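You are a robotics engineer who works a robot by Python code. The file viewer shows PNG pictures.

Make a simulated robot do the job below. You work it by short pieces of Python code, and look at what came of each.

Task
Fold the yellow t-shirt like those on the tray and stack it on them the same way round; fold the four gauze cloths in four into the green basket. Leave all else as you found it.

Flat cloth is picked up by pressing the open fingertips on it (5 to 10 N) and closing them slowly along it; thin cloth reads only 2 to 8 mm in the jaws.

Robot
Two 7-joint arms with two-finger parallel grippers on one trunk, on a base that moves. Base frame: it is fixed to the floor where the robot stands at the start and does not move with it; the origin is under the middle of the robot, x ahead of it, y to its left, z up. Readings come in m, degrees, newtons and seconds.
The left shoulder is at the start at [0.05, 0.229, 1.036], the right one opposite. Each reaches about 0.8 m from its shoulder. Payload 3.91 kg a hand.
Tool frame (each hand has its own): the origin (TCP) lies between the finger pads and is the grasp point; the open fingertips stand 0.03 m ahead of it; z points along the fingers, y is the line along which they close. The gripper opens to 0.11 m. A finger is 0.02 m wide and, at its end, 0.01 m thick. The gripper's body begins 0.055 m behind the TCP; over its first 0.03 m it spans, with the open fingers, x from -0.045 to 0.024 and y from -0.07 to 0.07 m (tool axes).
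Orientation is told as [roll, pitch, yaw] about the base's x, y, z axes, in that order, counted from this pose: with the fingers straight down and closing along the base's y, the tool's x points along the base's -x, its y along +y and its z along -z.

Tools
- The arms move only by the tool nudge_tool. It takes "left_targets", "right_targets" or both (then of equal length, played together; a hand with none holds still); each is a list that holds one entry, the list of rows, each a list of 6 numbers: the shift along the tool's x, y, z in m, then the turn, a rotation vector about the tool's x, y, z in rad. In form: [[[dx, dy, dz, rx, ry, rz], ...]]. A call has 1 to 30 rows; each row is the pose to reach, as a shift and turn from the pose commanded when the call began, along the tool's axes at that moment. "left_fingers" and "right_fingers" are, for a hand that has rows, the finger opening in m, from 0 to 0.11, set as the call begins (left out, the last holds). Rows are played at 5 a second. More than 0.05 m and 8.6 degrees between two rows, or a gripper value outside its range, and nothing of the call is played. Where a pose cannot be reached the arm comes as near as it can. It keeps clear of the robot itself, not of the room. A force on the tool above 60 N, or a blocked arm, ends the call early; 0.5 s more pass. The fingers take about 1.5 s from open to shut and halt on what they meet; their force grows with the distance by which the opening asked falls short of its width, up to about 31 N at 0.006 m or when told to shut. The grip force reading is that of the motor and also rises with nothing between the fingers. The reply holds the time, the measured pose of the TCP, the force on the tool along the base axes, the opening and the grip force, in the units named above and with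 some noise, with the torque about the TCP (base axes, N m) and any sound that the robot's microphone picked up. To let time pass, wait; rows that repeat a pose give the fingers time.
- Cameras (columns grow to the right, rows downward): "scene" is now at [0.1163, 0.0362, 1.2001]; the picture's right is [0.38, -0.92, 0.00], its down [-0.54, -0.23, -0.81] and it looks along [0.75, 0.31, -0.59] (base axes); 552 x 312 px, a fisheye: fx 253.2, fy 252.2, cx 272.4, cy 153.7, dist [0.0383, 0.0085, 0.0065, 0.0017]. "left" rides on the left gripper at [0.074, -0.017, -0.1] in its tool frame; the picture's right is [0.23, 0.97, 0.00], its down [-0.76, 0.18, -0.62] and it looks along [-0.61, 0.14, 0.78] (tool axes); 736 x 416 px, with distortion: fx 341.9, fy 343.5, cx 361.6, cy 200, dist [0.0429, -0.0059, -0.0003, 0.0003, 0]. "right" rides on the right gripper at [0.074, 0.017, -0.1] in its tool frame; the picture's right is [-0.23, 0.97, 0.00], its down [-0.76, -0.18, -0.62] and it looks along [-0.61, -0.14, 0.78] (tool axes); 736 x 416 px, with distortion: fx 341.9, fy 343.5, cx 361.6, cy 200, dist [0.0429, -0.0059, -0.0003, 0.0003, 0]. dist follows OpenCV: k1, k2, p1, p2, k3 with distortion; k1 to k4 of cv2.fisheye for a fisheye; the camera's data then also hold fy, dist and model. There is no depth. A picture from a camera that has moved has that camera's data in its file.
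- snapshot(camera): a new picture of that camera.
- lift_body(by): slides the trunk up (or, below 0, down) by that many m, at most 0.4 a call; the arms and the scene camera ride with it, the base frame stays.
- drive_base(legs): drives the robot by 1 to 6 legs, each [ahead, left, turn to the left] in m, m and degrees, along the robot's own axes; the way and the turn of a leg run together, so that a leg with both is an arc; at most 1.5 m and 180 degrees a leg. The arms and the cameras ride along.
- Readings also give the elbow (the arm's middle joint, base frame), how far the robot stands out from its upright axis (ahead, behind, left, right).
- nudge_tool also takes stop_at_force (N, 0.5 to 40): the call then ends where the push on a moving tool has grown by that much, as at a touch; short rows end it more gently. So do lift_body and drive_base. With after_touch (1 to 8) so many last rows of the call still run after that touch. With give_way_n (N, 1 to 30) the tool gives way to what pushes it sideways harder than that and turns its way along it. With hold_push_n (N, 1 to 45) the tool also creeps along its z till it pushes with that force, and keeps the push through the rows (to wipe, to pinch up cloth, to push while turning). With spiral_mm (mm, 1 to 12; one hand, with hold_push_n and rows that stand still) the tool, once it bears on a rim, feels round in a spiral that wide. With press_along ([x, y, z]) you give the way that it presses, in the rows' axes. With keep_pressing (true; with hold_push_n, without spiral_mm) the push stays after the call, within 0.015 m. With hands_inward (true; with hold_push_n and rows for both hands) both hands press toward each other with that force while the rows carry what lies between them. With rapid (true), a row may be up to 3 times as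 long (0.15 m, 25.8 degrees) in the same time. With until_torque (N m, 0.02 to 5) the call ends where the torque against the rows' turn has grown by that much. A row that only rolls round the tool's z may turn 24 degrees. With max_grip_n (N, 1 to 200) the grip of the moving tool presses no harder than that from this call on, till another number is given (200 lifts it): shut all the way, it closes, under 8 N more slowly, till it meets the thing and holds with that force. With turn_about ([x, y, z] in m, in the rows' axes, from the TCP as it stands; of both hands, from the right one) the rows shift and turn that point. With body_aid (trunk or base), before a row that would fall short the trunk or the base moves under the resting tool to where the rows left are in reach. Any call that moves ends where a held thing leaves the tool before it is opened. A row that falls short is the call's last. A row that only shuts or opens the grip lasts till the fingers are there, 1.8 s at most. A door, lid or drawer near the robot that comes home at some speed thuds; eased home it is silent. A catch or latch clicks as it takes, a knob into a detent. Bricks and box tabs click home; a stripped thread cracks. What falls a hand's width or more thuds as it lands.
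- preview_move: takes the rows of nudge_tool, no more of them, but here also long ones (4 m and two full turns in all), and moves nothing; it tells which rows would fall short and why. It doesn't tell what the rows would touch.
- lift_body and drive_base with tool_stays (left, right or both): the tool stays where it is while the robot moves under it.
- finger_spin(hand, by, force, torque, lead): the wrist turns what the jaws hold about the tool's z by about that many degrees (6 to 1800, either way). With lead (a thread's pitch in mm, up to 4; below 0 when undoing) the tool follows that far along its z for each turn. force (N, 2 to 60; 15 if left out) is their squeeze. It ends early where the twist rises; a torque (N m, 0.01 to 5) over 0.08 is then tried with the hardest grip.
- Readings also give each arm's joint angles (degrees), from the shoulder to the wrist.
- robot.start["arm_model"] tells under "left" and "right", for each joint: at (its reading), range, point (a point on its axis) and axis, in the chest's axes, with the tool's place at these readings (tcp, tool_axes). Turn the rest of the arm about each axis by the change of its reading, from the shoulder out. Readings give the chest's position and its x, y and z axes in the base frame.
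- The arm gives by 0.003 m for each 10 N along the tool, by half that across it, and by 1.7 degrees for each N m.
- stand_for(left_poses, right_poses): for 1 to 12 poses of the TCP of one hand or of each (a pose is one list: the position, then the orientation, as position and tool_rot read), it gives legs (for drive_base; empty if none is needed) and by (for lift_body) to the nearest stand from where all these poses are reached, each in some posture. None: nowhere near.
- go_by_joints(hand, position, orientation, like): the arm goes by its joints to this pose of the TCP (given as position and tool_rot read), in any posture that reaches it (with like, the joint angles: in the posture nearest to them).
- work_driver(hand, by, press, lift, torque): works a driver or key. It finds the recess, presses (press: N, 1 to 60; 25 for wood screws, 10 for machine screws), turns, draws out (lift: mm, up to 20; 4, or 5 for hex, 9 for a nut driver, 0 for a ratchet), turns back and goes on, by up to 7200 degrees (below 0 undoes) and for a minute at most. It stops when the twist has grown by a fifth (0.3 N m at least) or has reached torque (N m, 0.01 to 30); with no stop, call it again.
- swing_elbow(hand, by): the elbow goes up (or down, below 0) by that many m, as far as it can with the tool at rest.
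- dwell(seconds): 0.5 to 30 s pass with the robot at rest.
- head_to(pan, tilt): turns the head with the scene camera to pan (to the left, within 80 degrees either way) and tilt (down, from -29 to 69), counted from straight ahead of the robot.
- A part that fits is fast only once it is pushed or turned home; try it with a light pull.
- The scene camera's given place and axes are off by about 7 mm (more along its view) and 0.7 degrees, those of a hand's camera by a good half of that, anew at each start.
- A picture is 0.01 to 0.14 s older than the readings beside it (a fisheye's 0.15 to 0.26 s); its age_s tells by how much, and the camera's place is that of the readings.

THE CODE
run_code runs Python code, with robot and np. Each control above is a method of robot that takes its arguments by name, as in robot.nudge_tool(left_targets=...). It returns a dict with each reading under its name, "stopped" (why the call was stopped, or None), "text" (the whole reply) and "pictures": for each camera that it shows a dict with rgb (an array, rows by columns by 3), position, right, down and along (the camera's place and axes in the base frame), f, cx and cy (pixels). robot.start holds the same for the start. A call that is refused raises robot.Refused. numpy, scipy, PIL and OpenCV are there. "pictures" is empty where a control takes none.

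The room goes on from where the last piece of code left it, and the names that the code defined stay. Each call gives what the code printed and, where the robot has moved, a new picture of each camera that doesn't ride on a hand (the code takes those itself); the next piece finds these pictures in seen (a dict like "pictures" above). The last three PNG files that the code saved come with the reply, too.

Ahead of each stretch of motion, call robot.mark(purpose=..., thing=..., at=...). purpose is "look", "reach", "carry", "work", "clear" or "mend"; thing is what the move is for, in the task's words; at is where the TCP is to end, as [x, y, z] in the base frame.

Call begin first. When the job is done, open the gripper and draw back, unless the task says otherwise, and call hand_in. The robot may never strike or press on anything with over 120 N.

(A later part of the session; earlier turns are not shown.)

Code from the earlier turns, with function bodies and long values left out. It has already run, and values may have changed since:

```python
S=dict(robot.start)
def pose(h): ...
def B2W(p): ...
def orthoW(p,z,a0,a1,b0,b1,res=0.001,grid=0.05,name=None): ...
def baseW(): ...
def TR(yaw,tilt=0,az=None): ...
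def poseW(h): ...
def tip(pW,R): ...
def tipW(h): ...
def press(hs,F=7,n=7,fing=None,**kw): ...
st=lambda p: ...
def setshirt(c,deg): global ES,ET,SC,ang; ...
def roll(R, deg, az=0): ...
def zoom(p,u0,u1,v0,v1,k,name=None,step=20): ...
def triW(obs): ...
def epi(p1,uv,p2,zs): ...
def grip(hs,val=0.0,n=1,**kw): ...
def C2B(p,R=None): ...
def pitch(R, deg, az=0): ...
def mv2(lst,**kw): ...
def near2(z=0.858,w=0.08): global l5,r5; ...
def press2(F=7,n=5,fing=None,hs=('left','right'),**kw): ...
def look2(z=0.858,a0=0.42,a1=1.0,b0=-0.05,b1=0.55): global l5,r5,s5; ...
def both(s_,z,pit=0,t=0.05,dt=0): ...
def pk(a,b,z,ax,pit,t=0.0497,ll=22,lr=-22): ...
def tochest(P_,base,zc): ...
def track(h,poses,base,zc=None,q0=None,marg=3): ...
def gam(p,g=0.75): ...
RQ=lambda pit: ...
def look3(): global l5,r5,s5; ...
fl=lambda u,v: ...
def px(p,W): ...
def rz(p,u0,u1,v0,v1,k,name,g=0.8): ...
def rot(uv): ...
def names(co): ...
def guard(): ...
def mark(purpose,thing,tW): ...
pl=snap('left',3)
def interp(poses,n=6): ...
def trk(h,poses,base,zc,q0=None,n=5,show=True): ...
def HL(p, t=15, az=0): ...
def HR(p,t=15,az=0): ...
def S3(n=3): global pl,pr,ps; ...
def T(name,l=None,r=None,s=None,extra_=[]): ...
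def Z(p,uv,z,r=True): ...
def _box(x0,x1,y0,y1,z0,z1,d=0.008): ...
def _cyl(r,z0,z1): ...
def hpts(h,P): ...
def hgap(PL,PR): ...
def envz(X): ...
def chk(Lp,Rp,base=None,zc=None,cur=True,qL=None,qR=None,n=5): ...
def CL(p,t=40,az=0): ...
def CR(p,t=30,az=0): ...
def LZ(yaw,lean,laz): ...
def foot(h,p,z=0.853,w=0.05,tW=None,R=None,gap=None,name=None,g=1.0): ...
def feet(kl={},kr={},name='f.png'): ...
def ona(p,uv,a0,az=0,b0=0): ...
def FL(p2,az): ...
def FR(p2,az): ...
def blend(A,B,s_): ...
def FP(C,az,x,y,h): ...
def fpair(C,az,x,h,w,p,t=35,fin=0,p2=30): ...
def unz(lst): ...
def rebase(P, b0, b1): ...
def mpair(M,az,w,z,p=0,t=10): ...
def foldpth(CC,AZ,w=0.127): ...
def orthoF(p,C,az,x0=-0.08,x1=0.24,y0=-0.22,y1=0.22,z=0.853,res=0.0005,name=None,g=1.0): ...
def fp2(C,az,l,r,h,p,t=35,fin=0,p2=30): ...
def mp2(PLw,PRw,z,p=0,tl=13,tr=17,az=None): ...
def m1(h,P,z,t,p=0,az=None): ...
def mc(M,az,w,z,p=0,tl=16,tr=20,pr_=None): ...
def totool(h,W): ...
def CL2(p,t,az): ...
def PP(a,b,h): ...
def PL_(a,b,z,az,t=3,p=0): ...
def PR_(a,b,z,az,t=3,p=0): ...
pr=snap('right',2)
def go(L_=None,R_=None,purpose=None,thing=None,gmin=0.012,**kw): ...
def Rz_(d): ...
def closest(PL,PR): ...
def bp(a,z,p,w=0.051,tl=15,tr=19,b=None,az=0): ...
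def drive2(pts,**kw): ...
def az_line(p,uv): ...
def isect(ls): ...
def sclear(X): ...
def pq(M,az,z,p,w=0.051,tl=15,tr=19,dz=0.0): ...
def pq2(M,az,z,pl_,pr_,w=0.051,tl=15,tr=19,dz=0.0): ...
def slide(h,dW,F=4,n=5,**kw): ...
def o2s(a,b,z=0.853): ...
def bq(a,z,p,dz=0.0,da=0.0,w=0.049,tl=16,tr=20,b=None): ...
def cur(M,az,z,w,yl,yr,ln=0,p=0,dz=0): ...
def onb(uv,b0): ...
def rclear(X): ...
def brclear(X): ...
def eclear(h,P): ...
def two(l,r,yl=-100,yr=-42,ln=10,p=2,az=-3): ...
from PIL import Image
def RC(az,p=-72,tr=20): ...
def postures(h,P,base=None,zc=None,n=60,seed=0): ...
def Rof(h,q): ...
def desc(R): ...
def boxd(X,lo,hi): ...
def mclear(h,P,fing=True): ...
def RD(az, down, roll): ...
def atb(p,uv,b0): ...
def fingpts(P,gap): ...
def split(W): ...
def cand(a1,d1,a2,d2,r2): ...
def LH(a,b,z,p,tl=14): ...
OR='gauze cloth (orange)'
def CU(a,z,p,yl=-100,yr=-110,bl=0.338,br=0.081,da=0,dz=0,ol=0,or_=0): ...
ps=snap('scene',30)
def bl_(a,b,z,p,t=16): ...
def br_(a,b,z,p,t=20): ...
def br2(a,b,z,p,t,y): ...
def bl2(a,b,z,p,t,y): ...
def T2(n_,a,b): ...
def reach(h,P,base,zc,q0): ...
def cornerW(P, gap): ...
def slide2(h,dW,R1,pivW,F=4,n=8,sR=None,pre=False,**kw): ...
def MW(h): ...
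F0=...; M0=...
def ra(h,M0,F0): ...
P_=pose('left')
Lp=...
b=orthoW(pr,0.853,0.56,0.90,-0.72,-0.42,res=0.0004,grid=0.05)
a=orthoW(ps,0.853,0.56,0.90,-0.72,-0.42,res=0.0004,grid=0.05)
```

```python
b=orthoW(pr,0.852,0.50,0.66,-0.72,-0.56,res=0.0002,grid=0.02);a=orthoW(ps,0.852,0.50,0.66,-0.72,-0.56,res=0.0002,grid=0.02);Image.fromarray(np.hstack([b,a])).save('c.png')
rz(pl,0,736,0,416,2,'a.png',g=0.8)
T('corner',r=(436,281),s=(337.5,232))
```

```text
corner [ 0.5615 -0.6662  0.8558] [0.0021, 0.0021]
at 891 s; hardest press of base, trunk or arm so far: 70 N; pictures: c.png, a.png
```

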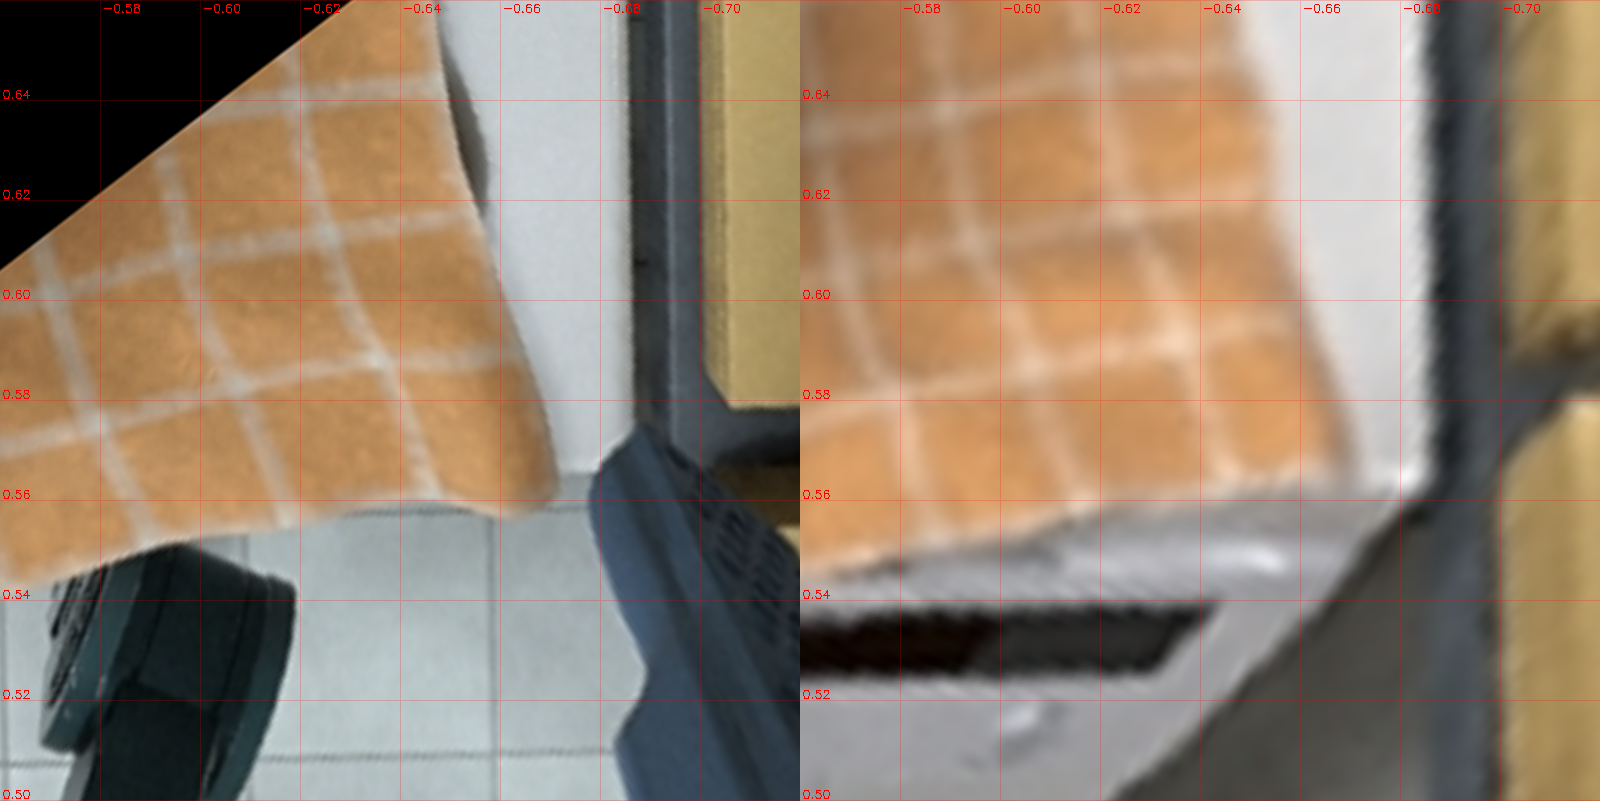

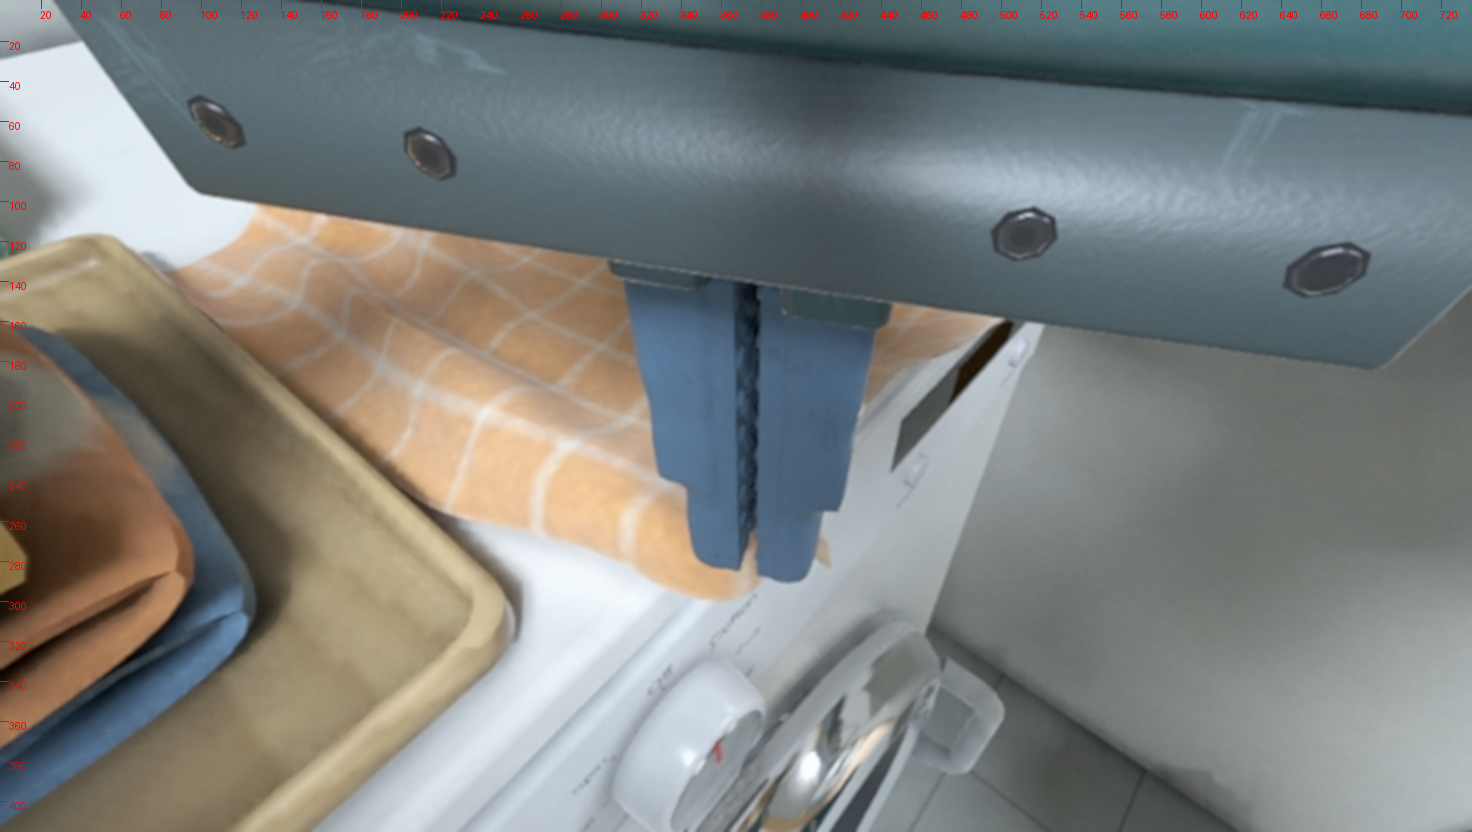

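```python
Rq_=LZ(-88,0.3,0)
ok=go(None,[tip([0.615,-0.66,0.95],LZ(-105,0,0)),tip([0.584,-0.653,0.885],Rq_)],'reach',OR,v=0.12,w=35,rf=0.023)
S3(4)
rz(pr,200,560,150,416,3,'a.png',g=0.8)
foot('right',pr,0.852,0.05,name='c.png');
```

```text
min gap 0.112 env 0.070 elbR b -0.82
preview 8 rows: every row is in reach
  > right joints allow a turn about the tool's z of: [230.0, -120.0]
  > hardest press of base, trunk or arm so far: 70 N
  > stops so far: 2
  right [0.7312, -0.4822, 0.9149] [0.1, 0.0, -73.4] F [0.2, 0.9, 0.5] gap 0.0232 0.0 q [102.8, 29.0, -115.9, 92.6, -79.1, 70.2, -52.4]
  t 893.1 base [0.2561, -0.3079, -5.0] chest [0.257, -0.3103, 1.1492]
at 893 s; hardest press of base, trunk or arm so far: 70 N; pictures: scene, a.png, c.png
```

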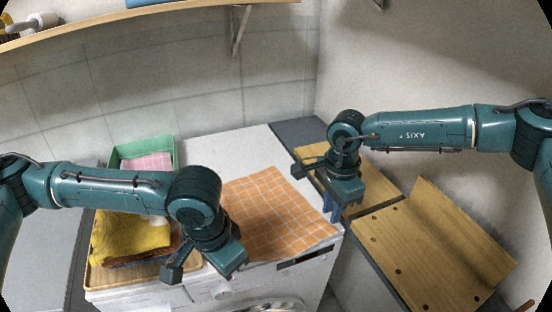

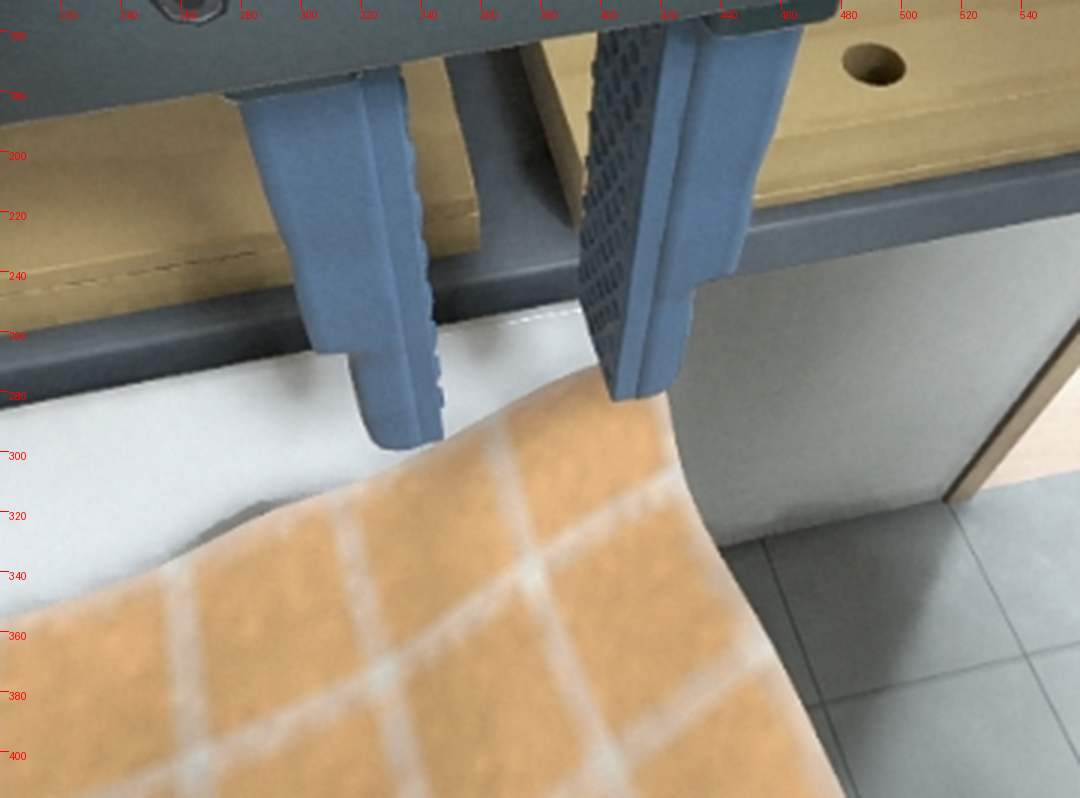

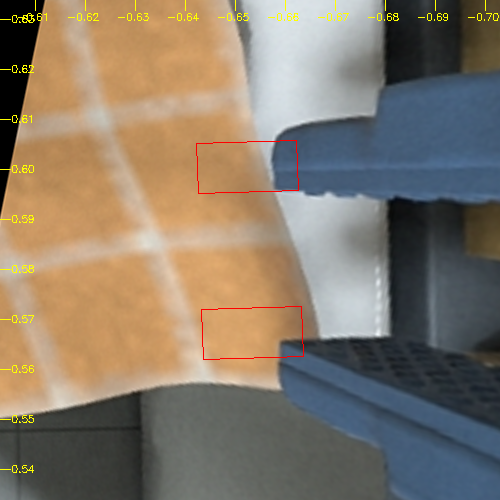

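```python
Rq_=LZ(-80,0.2,0)
ok=go(None,[tip([0.5815,-0.648,0.868],Rq_),tip([0.5815,-0.648,0.857],Rq_)],None,OR,v=0.04,w=30)
if ok:
    M0=MW('right'); F0=np.array(S['right_wrist_force'])
    press('right',7,4)
    print(ra('right',M0,F0),S['right_tool_rot'])
    S3(3)
    rz(pr,200,560,180,400,3,'a.png',g=0.8)
```

```text
min gap 0.100 env 0.042 elbR b -0.82
preview 5 rows: every row is in reach
  > right joints allow a turn about the tool's z of: [240.0, -110.0]
  > hardest press of base, trunk or arm so far: 70 N
  > stops so far: 2
  right [0.7273, -0.4787, 0.8872] [0.3, -0.1, -65.0] F [0.4, 0.9, 0.6] gap 0.0232 0.0 q [99.7, 28.4, -116.6, 92.8, -82.2, 67.7, -59.1]
  t 894.4 base [0.2561, -0.3079, -5.0] chest [0.2569, -0.3104, 1.1492]
  > left_mean force: [0.06, 1.25, 0.11]
  > right_mean force: [0.31, 0.55, 1.66]
  > right joints allow a turn about the tool's z of: [240.0, -110.0]
  > hardest press of base, trunk or arm so far: 70 N
  > stops so far: 2
  right tip [ 0.5813 -0.6486  0.8499] F [-0.2, -0.2, 7.6] gap 0.0235 0.1 t 895.4
(np.float64(-0.0149), np.float64(0.0119), np.float64(7.0)) [0.4, -0.2, -65.0]
at 895 s; hardest press of base, trunk or arm so far: 70 N; pictures: scene, a.png
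```

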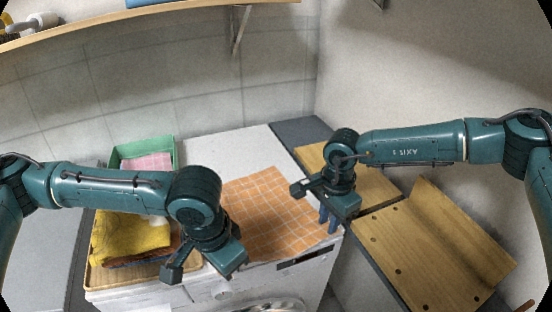

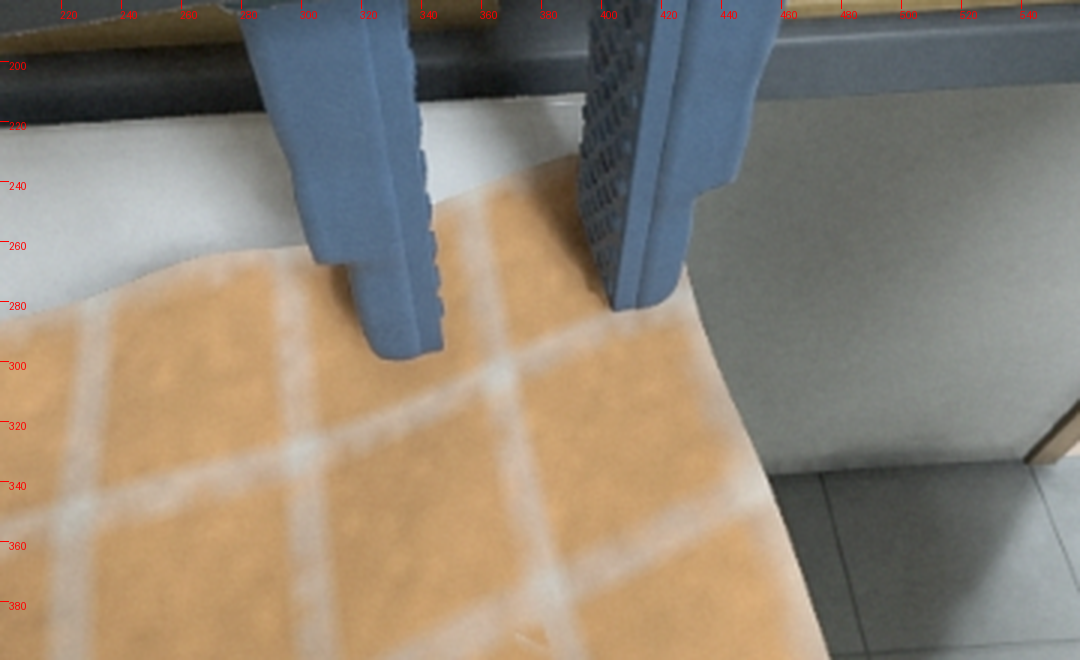

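```python
P_=pose('right')
slide2('right',(0,0),pitch(P_[1],-0.7,10),tipW('right'),7,2)
r_=ra('right',M0,F0); print(r_,S['right_tool_rot'])
if abs(r_[0])<0.011:
    press2(7,2,fing=0.0,hs=('right',),max_grip_n=7.5)
    S3(3)
    rz(pr,200,560,180,400,3,'a.png',g=0.8)
```

```text
right tip [ 0.5814 -0.6485  0.8498] F [-0.5, -0.4, 7.4] gap 0.0232 t 896.1
(np.float64(0.0074), np.float64(0.001), np.float64(6.8)) [-0.1, 0.0, -65.0]
  right tip [ 0.5822 -0.6473  0.8498] F [0.3, 1.2, 6.7] gap 0.0 12.0 t 898.1
at 898 s; hardest press of base, trunk or arm so far: 70 N; pictures: scene, a.png
```

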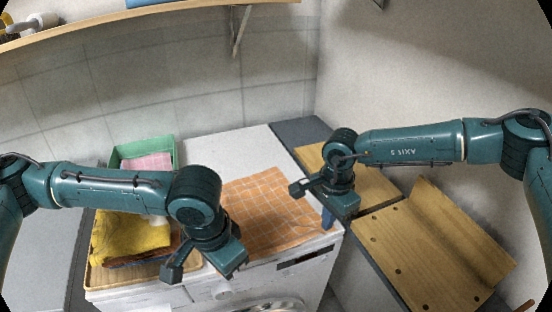

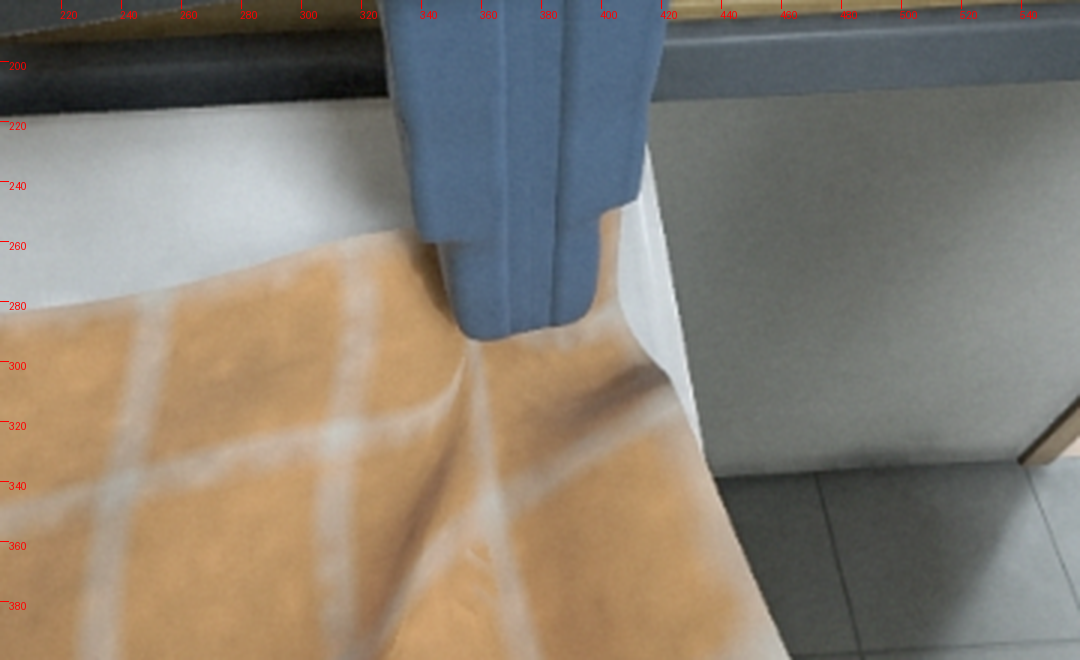

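```python
ok=go(None,[tip([0.585,-0.648,0.866],Rq_),tip([0.591,-0.648,0.874],Rq_)],'mend',OR,v=0.03,w=30,rf=0.028,nmin=4)
S3(4)
rz(pr,200,560,150,416,3,'a.png',g=0.8)
foot('right',pr,0.851,0.05,name='c.png');
```

```text
min gap 0.099 env 0.035 elbR b -0.81
preview 6 rows: every row is in reach
  > right joints allow a turn about the tool's z of: [240.0, -110.0]
  > hardest press of base, trunk or arm so far: 70 N
  > stops so far: 2
  right [0.7369, -0.4763, 0.901] [0.0, 0.0, -65.3] F [0.2, 0.7, 0.4] gap 0.0281 0.0 q [100.2, 27.5, -115.1, 90.3, -80.5, 69.9, -60.6]
  t 899.7 base [0.2561, -0.3079, -5.0] chest [0.2568, -0.3103, 1.1493]
at 900 s; hardest press of base, trunk or arm so far: 70 N; pictures: scene, a.png, c.png
```

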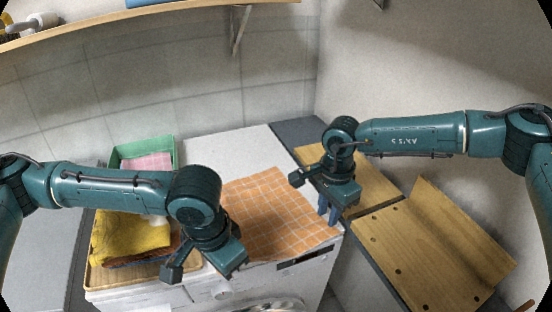

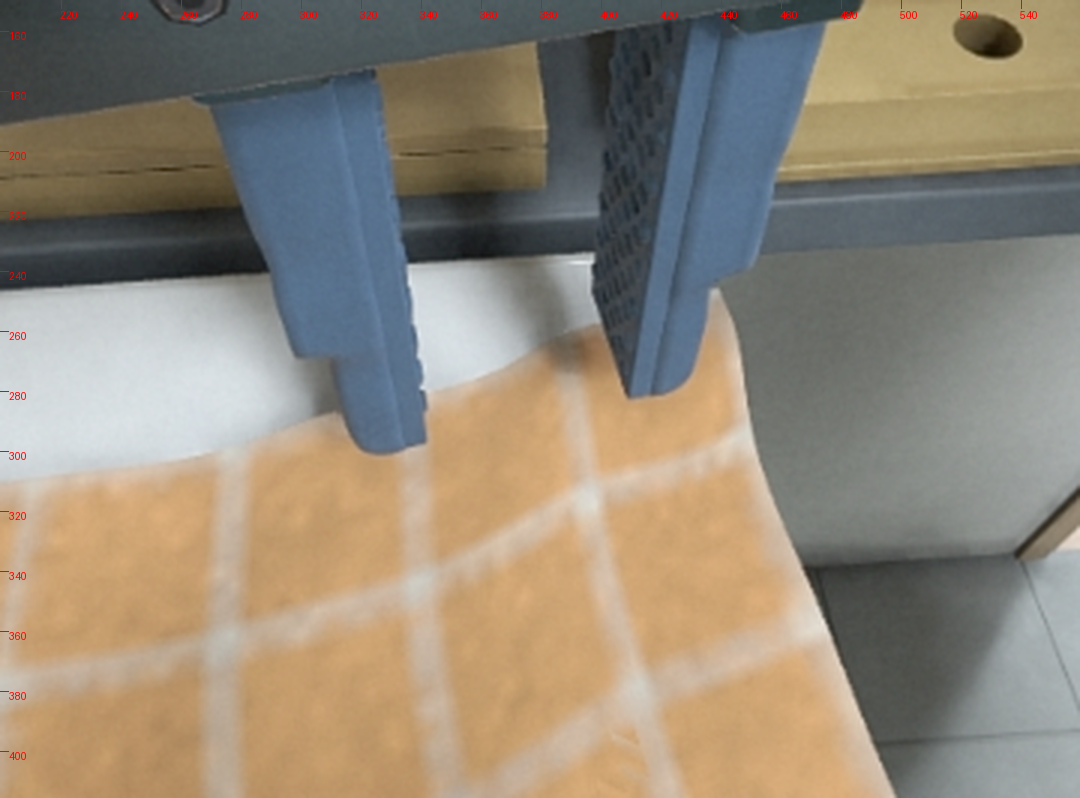

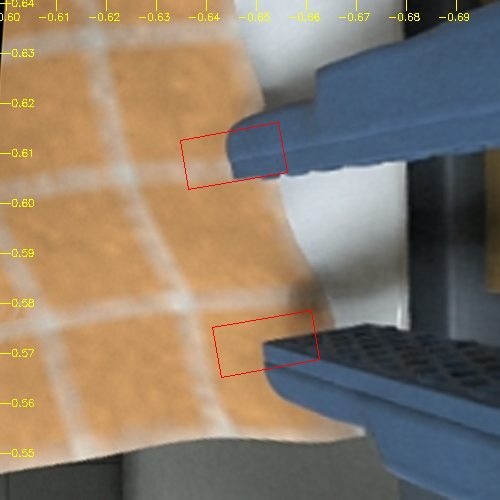

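```python
Rq_=LZ(-79,-0.1,0)
ok=go(None,[tip([0.584,-0.648,0.864],Rq_),tip([0.5835,-0.648,0.855],Rq_)],'reach',OR,v=0.03,w=30)
if ok:
    M0=MW('right'); F0=np.array(S['right_wrist_force'])
    press('right',8,4)
    print(ra('right',M0,F0),S['right_tool_rot'])
    S3(3)
    rz(pr,200,560,180,400,3,'a.png',g=0.8)
```

```text
min gap 0.100 env 0.040 elbR b -0.81
preview 5 rows: every row is in reach
  > right joints allow a turn about the tool's z of: [240.0, -110.0]
  > hardest press of base, trunk or arm so far: 70 N
  > stops so far: 2
  right [0.7294, -0.4776, 0.8842] [0.0, 0.0, -64.5] F [0.3, 0.8, 0.7] gap 0.0281 0.1 q [98.8, 28.0, -116.0, 91.7, -82.3, 68.2, -60.1]
  t 901.0 base [0.2561, -0.3079, -5.0] chest [0.2569, -0.3103, 1.1492]
  > left_mean force: [-0.09, 1.26, 0.16]
  > right_mean force: [-0.01, 0.38, 3.94]
  > right joints allow a turn about the tool's z of: [240.0, -110.0]
  > hardest press of base, trunk or arm so far: 70 N
  > stops so far: 2
  right tip [ 0.5836 -0.6477  0.8499] F [-0.7, -0.4, 9.2] gap 0.0281 0.0 t 902.0
(np.float64(-0.011), np.float64(0.0), np.float64(8.5)) [0.0, -0.1, -64.5]
at 902 s; hardest press of base, trunk or arm so far: 70 N; pictures: scene, a.png
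```

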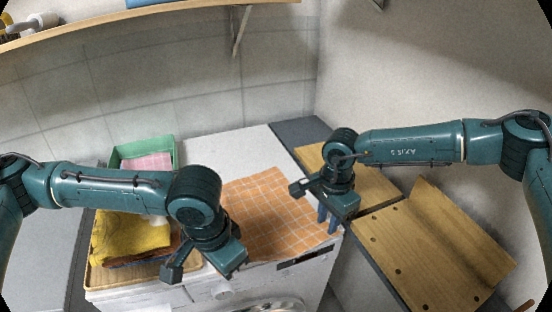

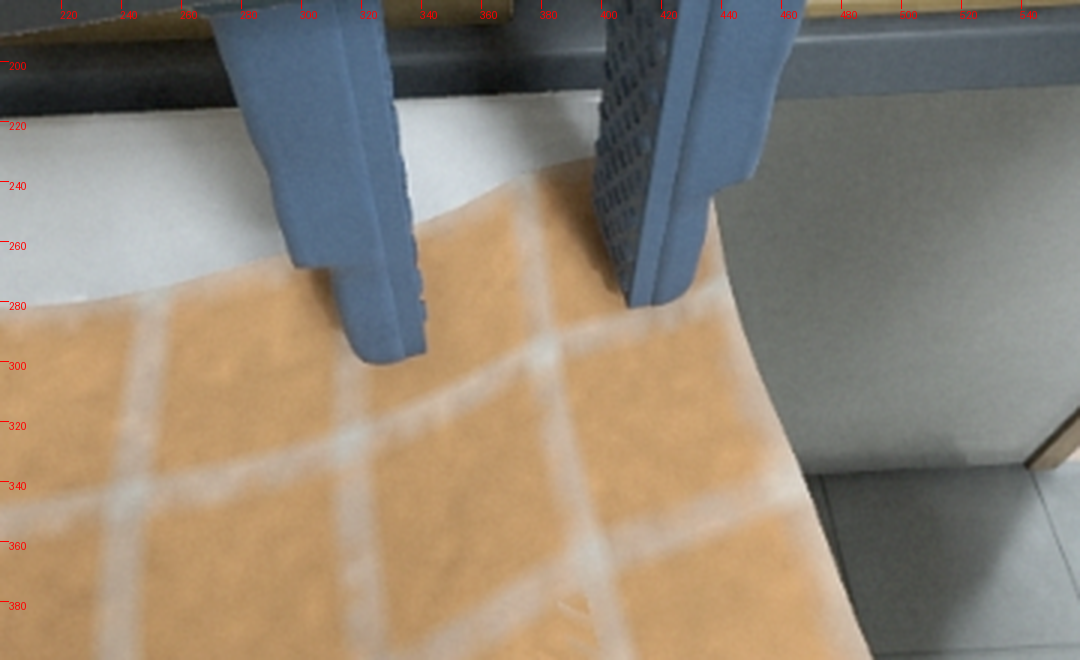

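```python
P_=pose('right')
mark('work',OR,tipW('right'))
slide2('right',(0,0),pitch(P_[1],-0.2,10),tipW('right'),8,2,sR=lambda s_:1.0,right_fingers=0.0,max_grip_n=7.5)
if S['right_finger_gap']>0.004: press2(8,3,hs=('right',))
S3(3)
print(S['right_finger_gap'],S['right_gripper_force'])
rz(pr,200,560,180,400,3,'a.png',g=0.8)
```

```text
right tip [ 0.5843 -0.6475  0.8497] F [0.9, 0.8, 8.5] gap 0.002 t 903.9
0.002 25.0
at 904 s; hardest press of base, trunk or arm so far: 70 N; pictures: scene, a.png
```

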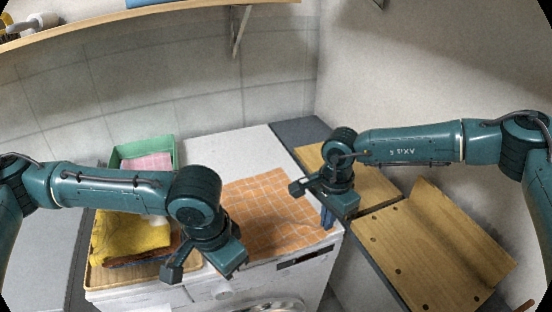

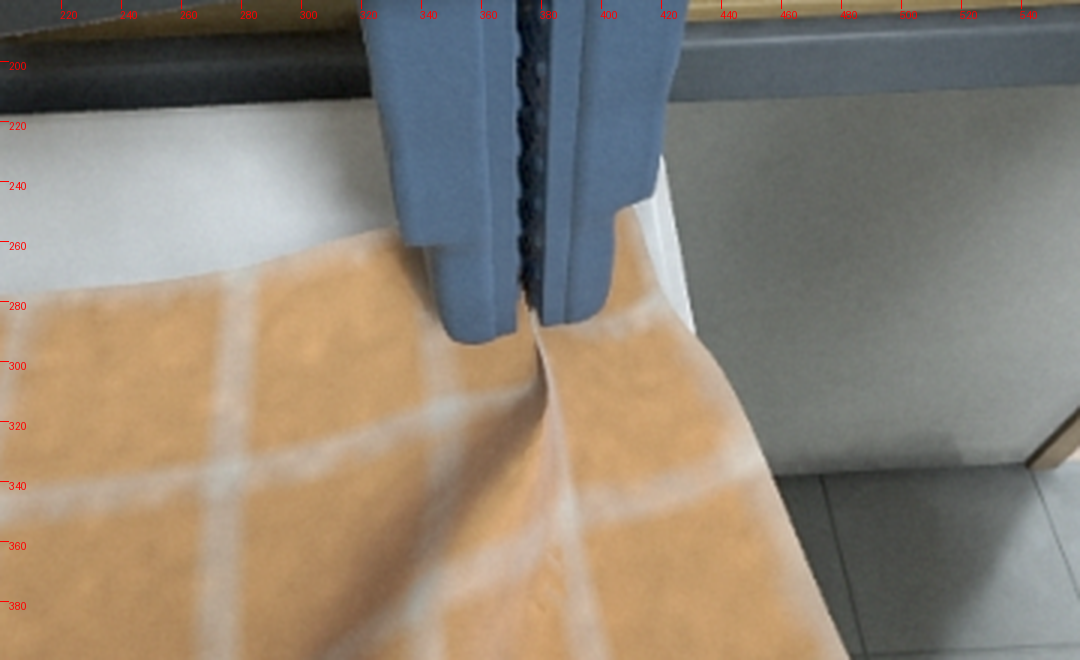

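```python
def CH(M,az,z,p,w=0.128,yl=-98,yr=-98,dz=0.0):
    c,s_=np.cos(np.radians(az)),np.sin(np.radians(az)); l=np.array([-s_,c]); M=np.array(M,float)
    return tip([*(M+w*l),z-dz/2],pitch(TR(az+yl,0),p,az)),tip([*(M-w*l),z+dz/2],pitch(TR(az+yr,0),p,az))
Wp=[CH([0.568,-0.52],9,0.90,4,0.125,-80,-90,-0.015),CH([0.60,-0.495],2,0.99,16,0.126,-90,-94,-0.008),CH([0.645,-0.47],-9,1.12,34,0.127,-96,-97,-0.008),CH([0.69,-0.452],-20,1.262,52,0.127,-98,-98,-0.008)]
chk(*split(Wp))
for w_ in Wp: print(np.round(B2W(w_[1][0]-0.19*w_[1][1][:,2]),3))
```

```text
0 L 0.000 [85, 35, -94, 123, 78, -84, 46] R 0.000 [98, 28, -116, 91, -83, 68, -61] elbR b -0.81 z 1.18 elbL z 1.13 gap 0.100 env 0.092 0.035
1 L 0.000 [89, 34, -93, 121, 84, -89, 36] R 0.000 [103, 31, -114, 96, -83, 68, -57] elbR b -0.82 z 1.18 elbL z 1.13 gap 0.100 env 0.098 0.042
2 L 0.000 [100, 40, -89, 124, 85, -96, 15] R 0.000 [113, 33, -110, 103, -85, 68, -38] elbR b -0.82 z 1.21 elbL z 1.15 gap 0.102 env 0.137 0.138
3 L 0.000 [113, 47, -83, 121, 81, -98, -14] R 0.000 [126, 30, -105, 107, -90, 71, -15] elbR b -0.82 z 1.26 elbL z 1.21 gap 0.103 env 0.186 0.084
4 L 0.000 [120, 51, -77, 108, 76, -90, -42] R 0.000 [139, 20, -101, 98, -95, 79, -3] elbR b -0.79 z 1.32 elbL z 1.24 gap 0.105 env 0.138 0.050
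[ 0.572 -0.646  1.112]
[ 0.544 -0.623  1.197]
[ 0.504 -0.576  1.298]
[ 0.484 -0.512  1.393]
at 904 s; hardest press of base, trunk or arm so far: 70 N; pictures: none, as the robot has not moved
```

```python
ok=go(*split(Wp),'carry',OR,v=0.16,w=32,max_grip_n=12,lf=0.0,rf=0.0)
S3(4)
zoom(ps,100,420,0,260,4,'c.png',20); rz(pl,0,736,100,416,2,'a.png'); rz(pr,0,736,100,416,2,'b.png')
```

```text
min gap 0.100 env 0.035 elbR b -0.82
preview 15 rows: every row is in reach
  > left joints allow a turn about the tool's z of: [130.0, -220.0]
  > right joints allow a turn about the tool's z of: [190.0, -170.0]
  > hardest press of base, trunk or arm so far: 70 N
  > stops so far: 2
  left [0.7695, -0.1321, 1.2831] [51.6, 6.5, -100.0] F [-0.1, 1.0, 0.2] gap 0.002 11.5 q [120.6, 51.5, -77.9, 108.7, 76.1, -89.8, -42.3]
  right [0.7488, -0.3839, 1.2723] [51.4, 5.8, -100.3] F [1.4, 0.7, 0.8] gap 0.0017 11.8 q [138.3, 19.4, -101.2, 97.7, -94.9, 78.8, -3.1]
  t 908.2 base [0.2561, -0.3079, -5.0] chest [0.2568, -0.3103, 1.1495]
at 909 s; hardest press of base, trunk or arm so far: 70 N; pictures: scene, c.png, a.png, b.png
```

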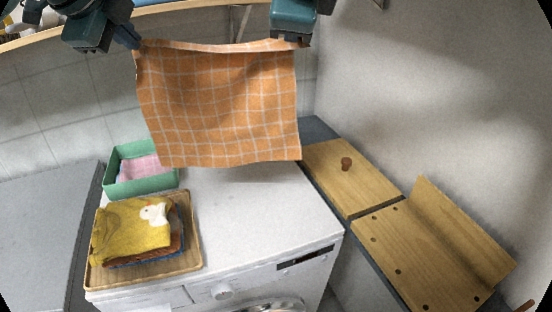

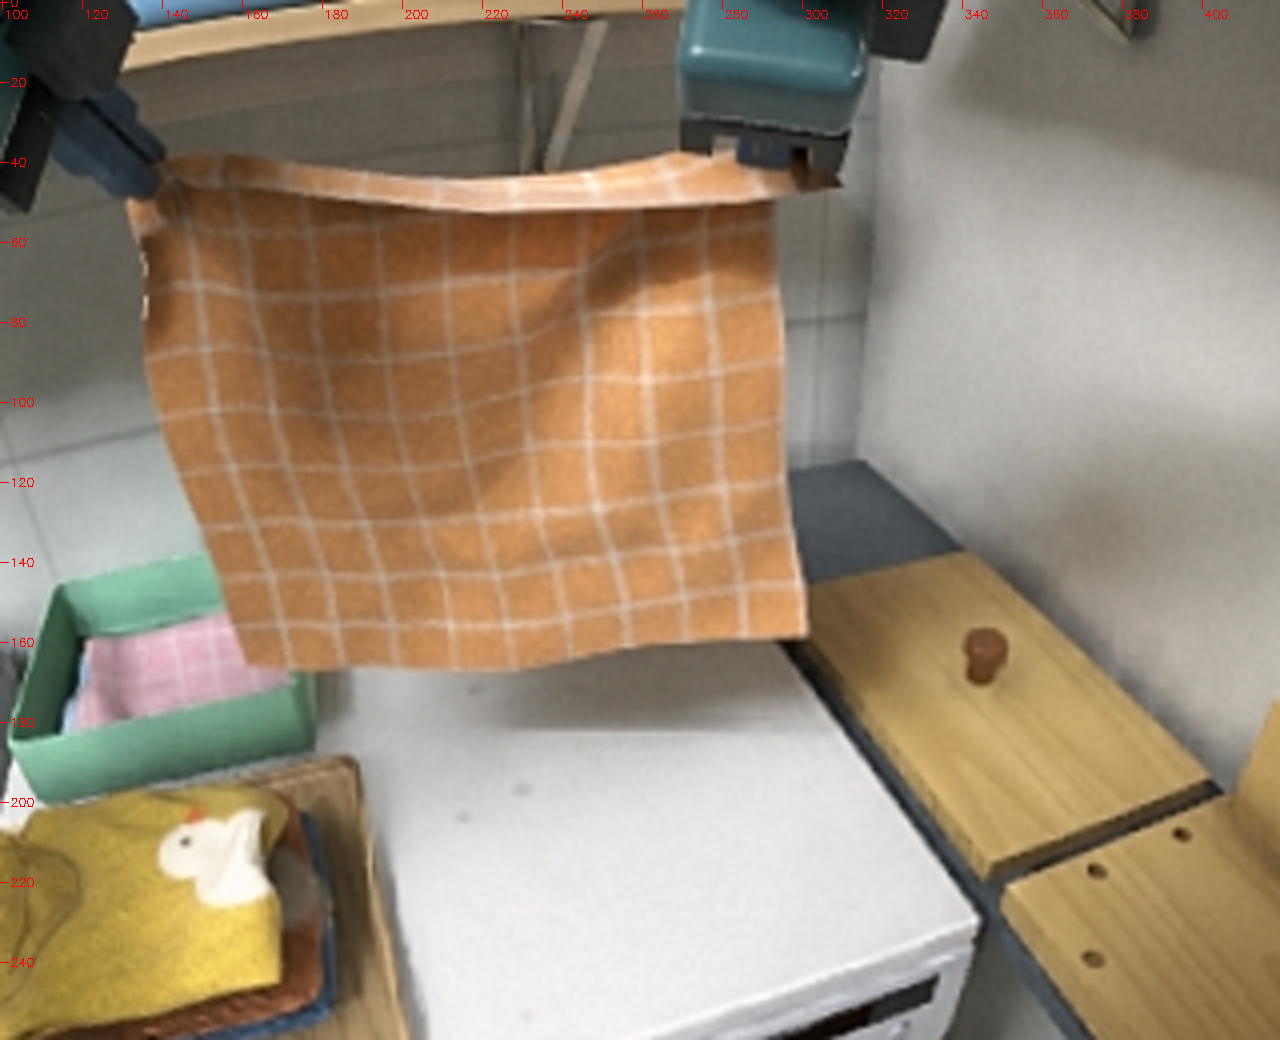

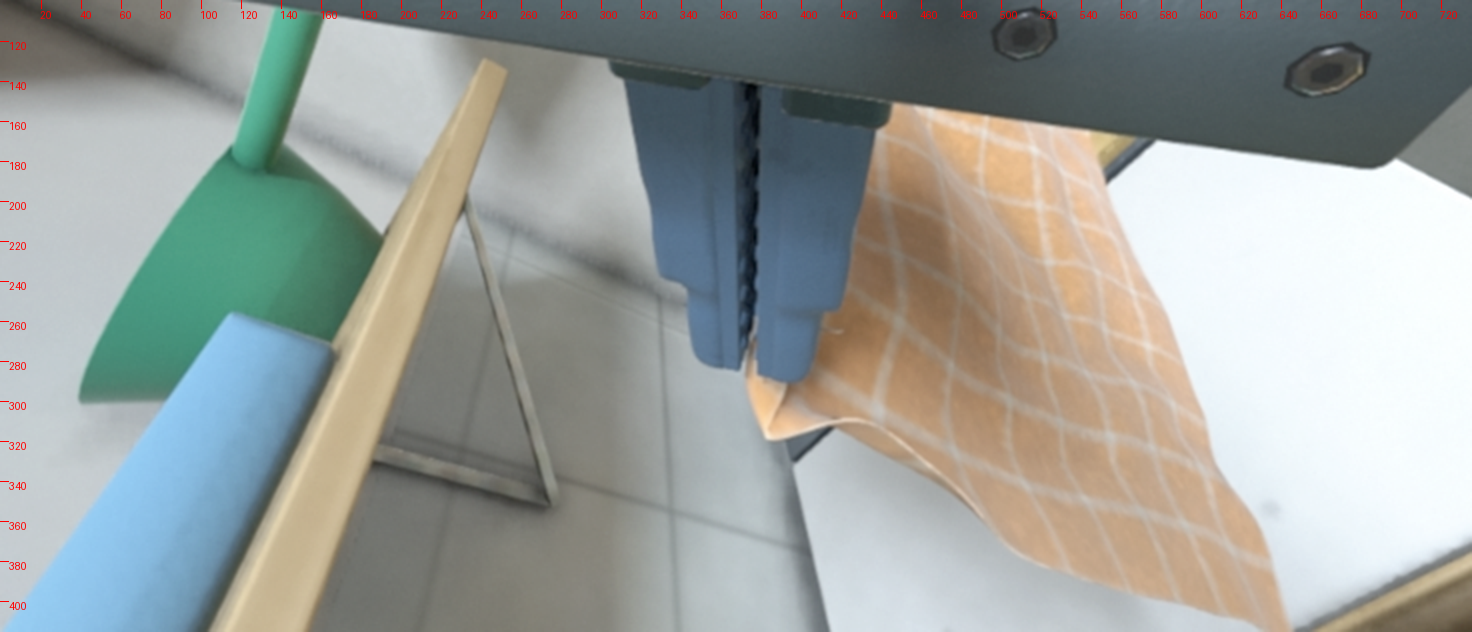

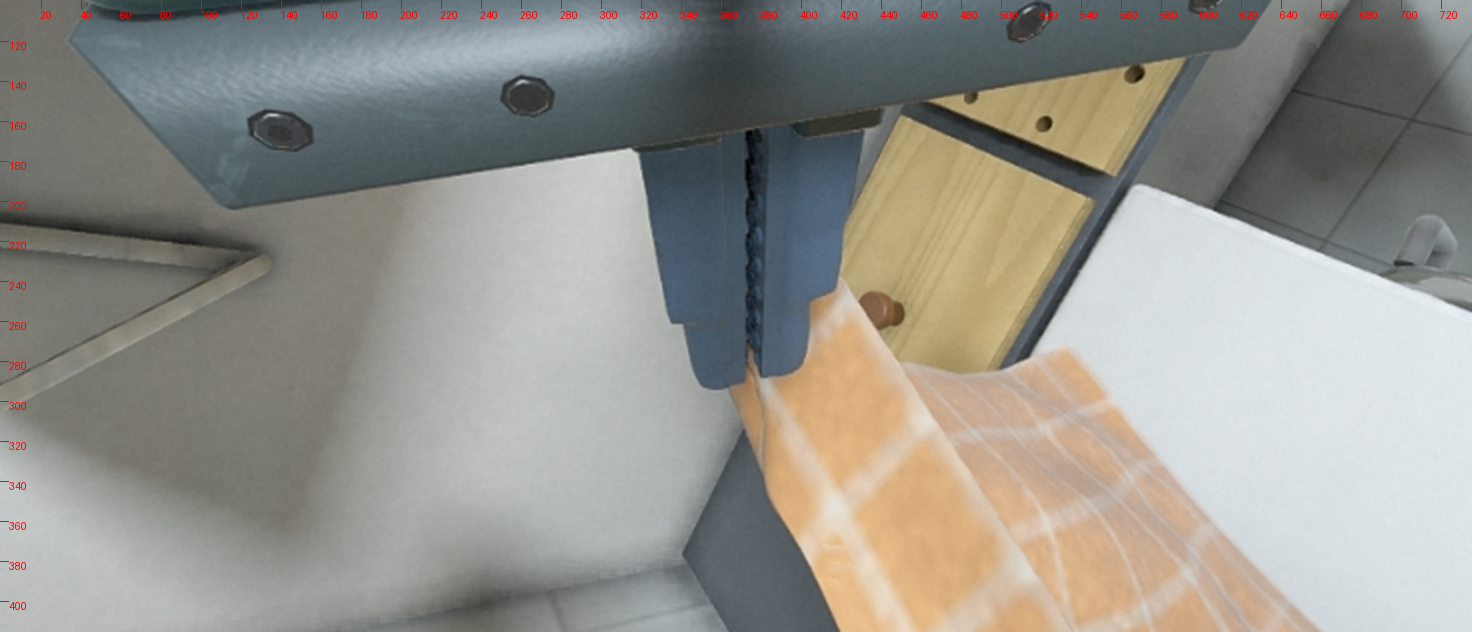

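```python
import inspect
print(baseW(), tipW('left'), tipW('right'))
print(S['left_finger_gap'],S['right_finger_gap'])
```

```text
(np.float64(0.16895172095317212), np.float64(-0.36310457995866896), -19.8) [ 0.7325 -0.3322  1.2646] [ 0.6479 -0.5707  1.2537]
0.002 0.0017
at 909 s; hardest press of base, trunk or arm so far: 70 N; pictures: none, as the robot has not moved
```

```python
S3(3)
from PIL import Image
Image.fromarray(np.clip(ps['rgb'],0,255).astype('uint8')).resize((1104,624)).save('s.png')
Image.fromarray(np.clip(pl['rgb'],0,255).astype('uint8')).save('l.png')
Image.fromarray(np.clip(pr['rgb'],0,255).astype('uint8')).save('r.png')
```

```text
at 909 s; hardest press of base, trunk or arm so far: 70 N; pictures: s.png, l.png, r.png
```

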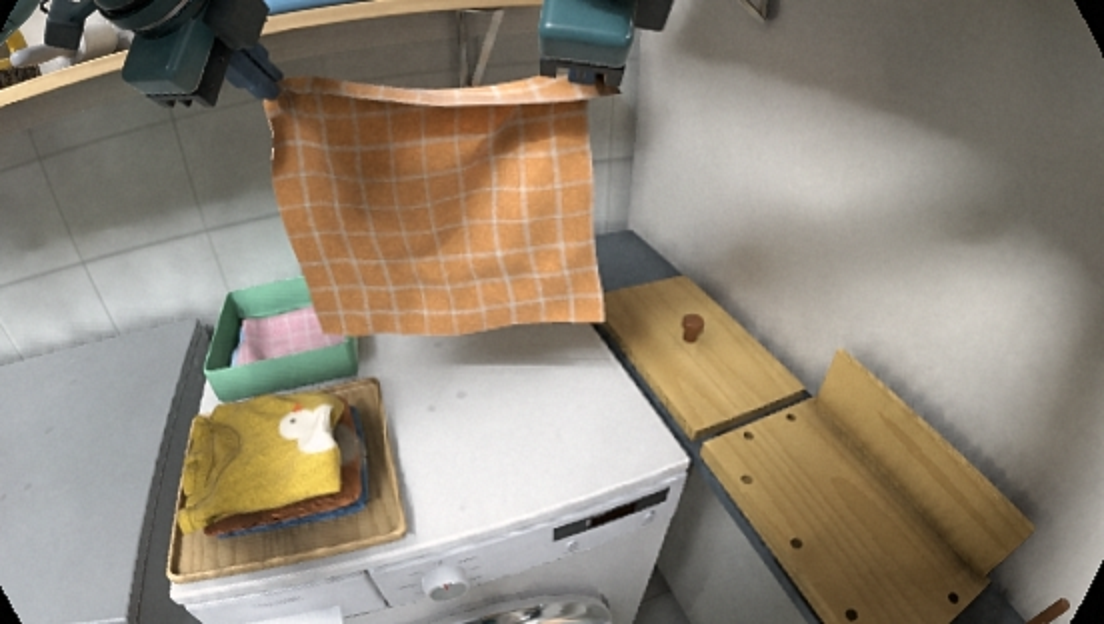

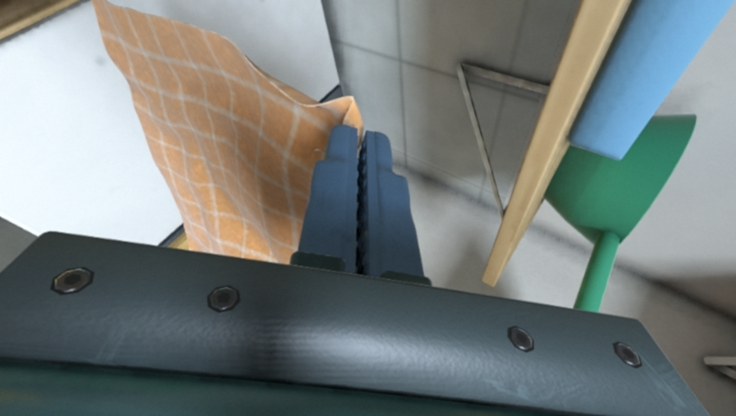

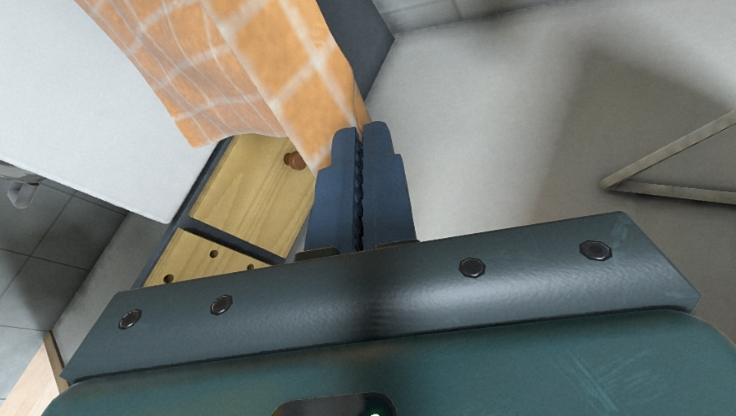

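```python
mark('carry',OR,B2W(np.array(S['left_position'])) if False else [0.639,0.342,1.265])
r=drive2([(0.12,0.12,0)])
print(tipW('left'),tipW('right'))
S3(3)
Image.fromarray(np.clip(ps['rgb'],0,255).astype('uint8')).resize((1104,624)).save('s.png')
```

```text
> hardest press of base, trunk or arm so far: 70 N
  > stops so far: 2
  left [0.4999, 0.4894, 1.2831] [51.6, 6.4, -79.6] F [-0.5, 1.0, 0.1] gap 0.002 11.4 q [120.6, 51.4, -77.9, 108.6, 76.1, -89.8, -42.3]
  right [0.5682, 0.2457, 1.2726] [51.4, 5.8, -79.8] F [0.6, 0.9, 1.1] gap 0.0017 11.5 q [138.3, 19.4, -101.2, 97.7, -94.9, 78.8, -3.1]
  t 913.8 base [0.0824, 0.142, 15.4] chest [0.0813, 0.1434, 1.1494]
  legs [[-0.132, 0.47, 19.8]] took 5.6 baseW [0.116 0.116 0.6  ]
[0.6319 0.3457 1.2646] [0.6356 0.0924 1.254 ]
at 914 s; hardest press of base, trunk or arm so far: 70 N; pictures: scene, s.png
```

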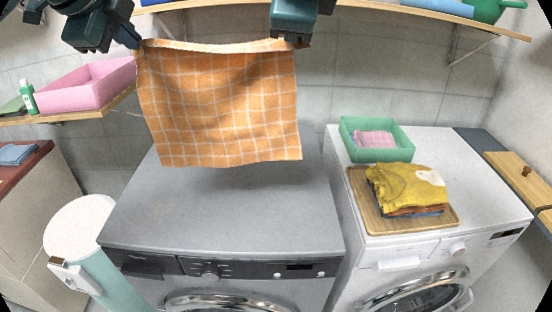

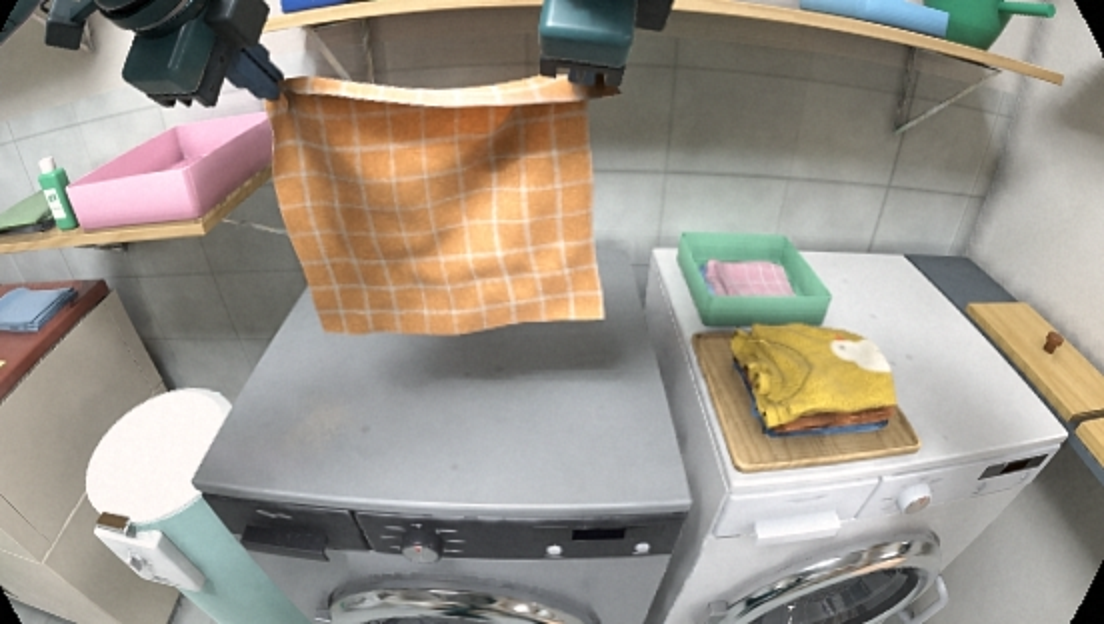

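```python
zoom(ps,120,320,20,190,5,'z.png')
for nm,uv in [('BL',(161,165.5)),('BR',(302,159.5)),('BM',(232,166))]:
    print(nm,[np.round(ona(ps,uv,a0),3) for a0 in (0.62,0.64,0.66)])
P=[CU(0.60,1.22,38,-98,-98,bl=0.340,br=0.086,dz=-0.008),CU(0.513,1.165,20,-98,-98,bl=0.340,br=0.086,dz=-0.008),CU(0.503,1.098,14,-98,-98,bl=0.340,br=0.086,dz=-0.008)]
chk([p[0] for p in P],[p[1] for p in P])
```

```text
BL [array([0.62 , 0.349, 1.018]), array([0.64 , 0.361, 1.003]), array([0.66 , 0.373, 0.987])]
BR [array([0.62 , 0.068, 1.037]), array([0.64 , 0.065, 1.022]), array([0.66 , 0.062, 1.007])]
BM [array([0.62, 0.2 , 1.02]), array([0.64 , 0.205, 1.004]), array([0.66 , 0.209, 0.989])]
0 L 0.000 [121, 52, -78, 109, 76, -90, -42] R 0.000 [138, 19, -101, 98, -95, 79, -3] elbR b -0.19 z 1.37 elbL z 1.26 gap 0.104 env 0.245 0.241
1 L 0.000 [120, 51, -78, 108, 87, -97, -42] R 0.000 [136, 21, -99, 98, -83, 83, -5] elbR b -0.20 z 1.36 elbL z 1.26 gap 0.105 env 0.246 0.243
2 L 0.000 [119, 55, -77, 116, 104, -105, -34] R 0.000 [134, 22, -96, 106, -68, 88, 1] elbR b -0.21 z 1.35 elbL z 1.25 gap 0.106 env 0.260 0.260
3 L 0.000 [113, 58, -81, 122, 103, -101, -33] R 0.000 [128, 23, -99, 111, -69, 83, 4] elbR b -0.21 z 1.33 elbL z 1.22 gap 0.107 env 0.305 0.306
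at 914 s; hardest press of base, trunk or arm so far: 70 N; pictures: z.png
```

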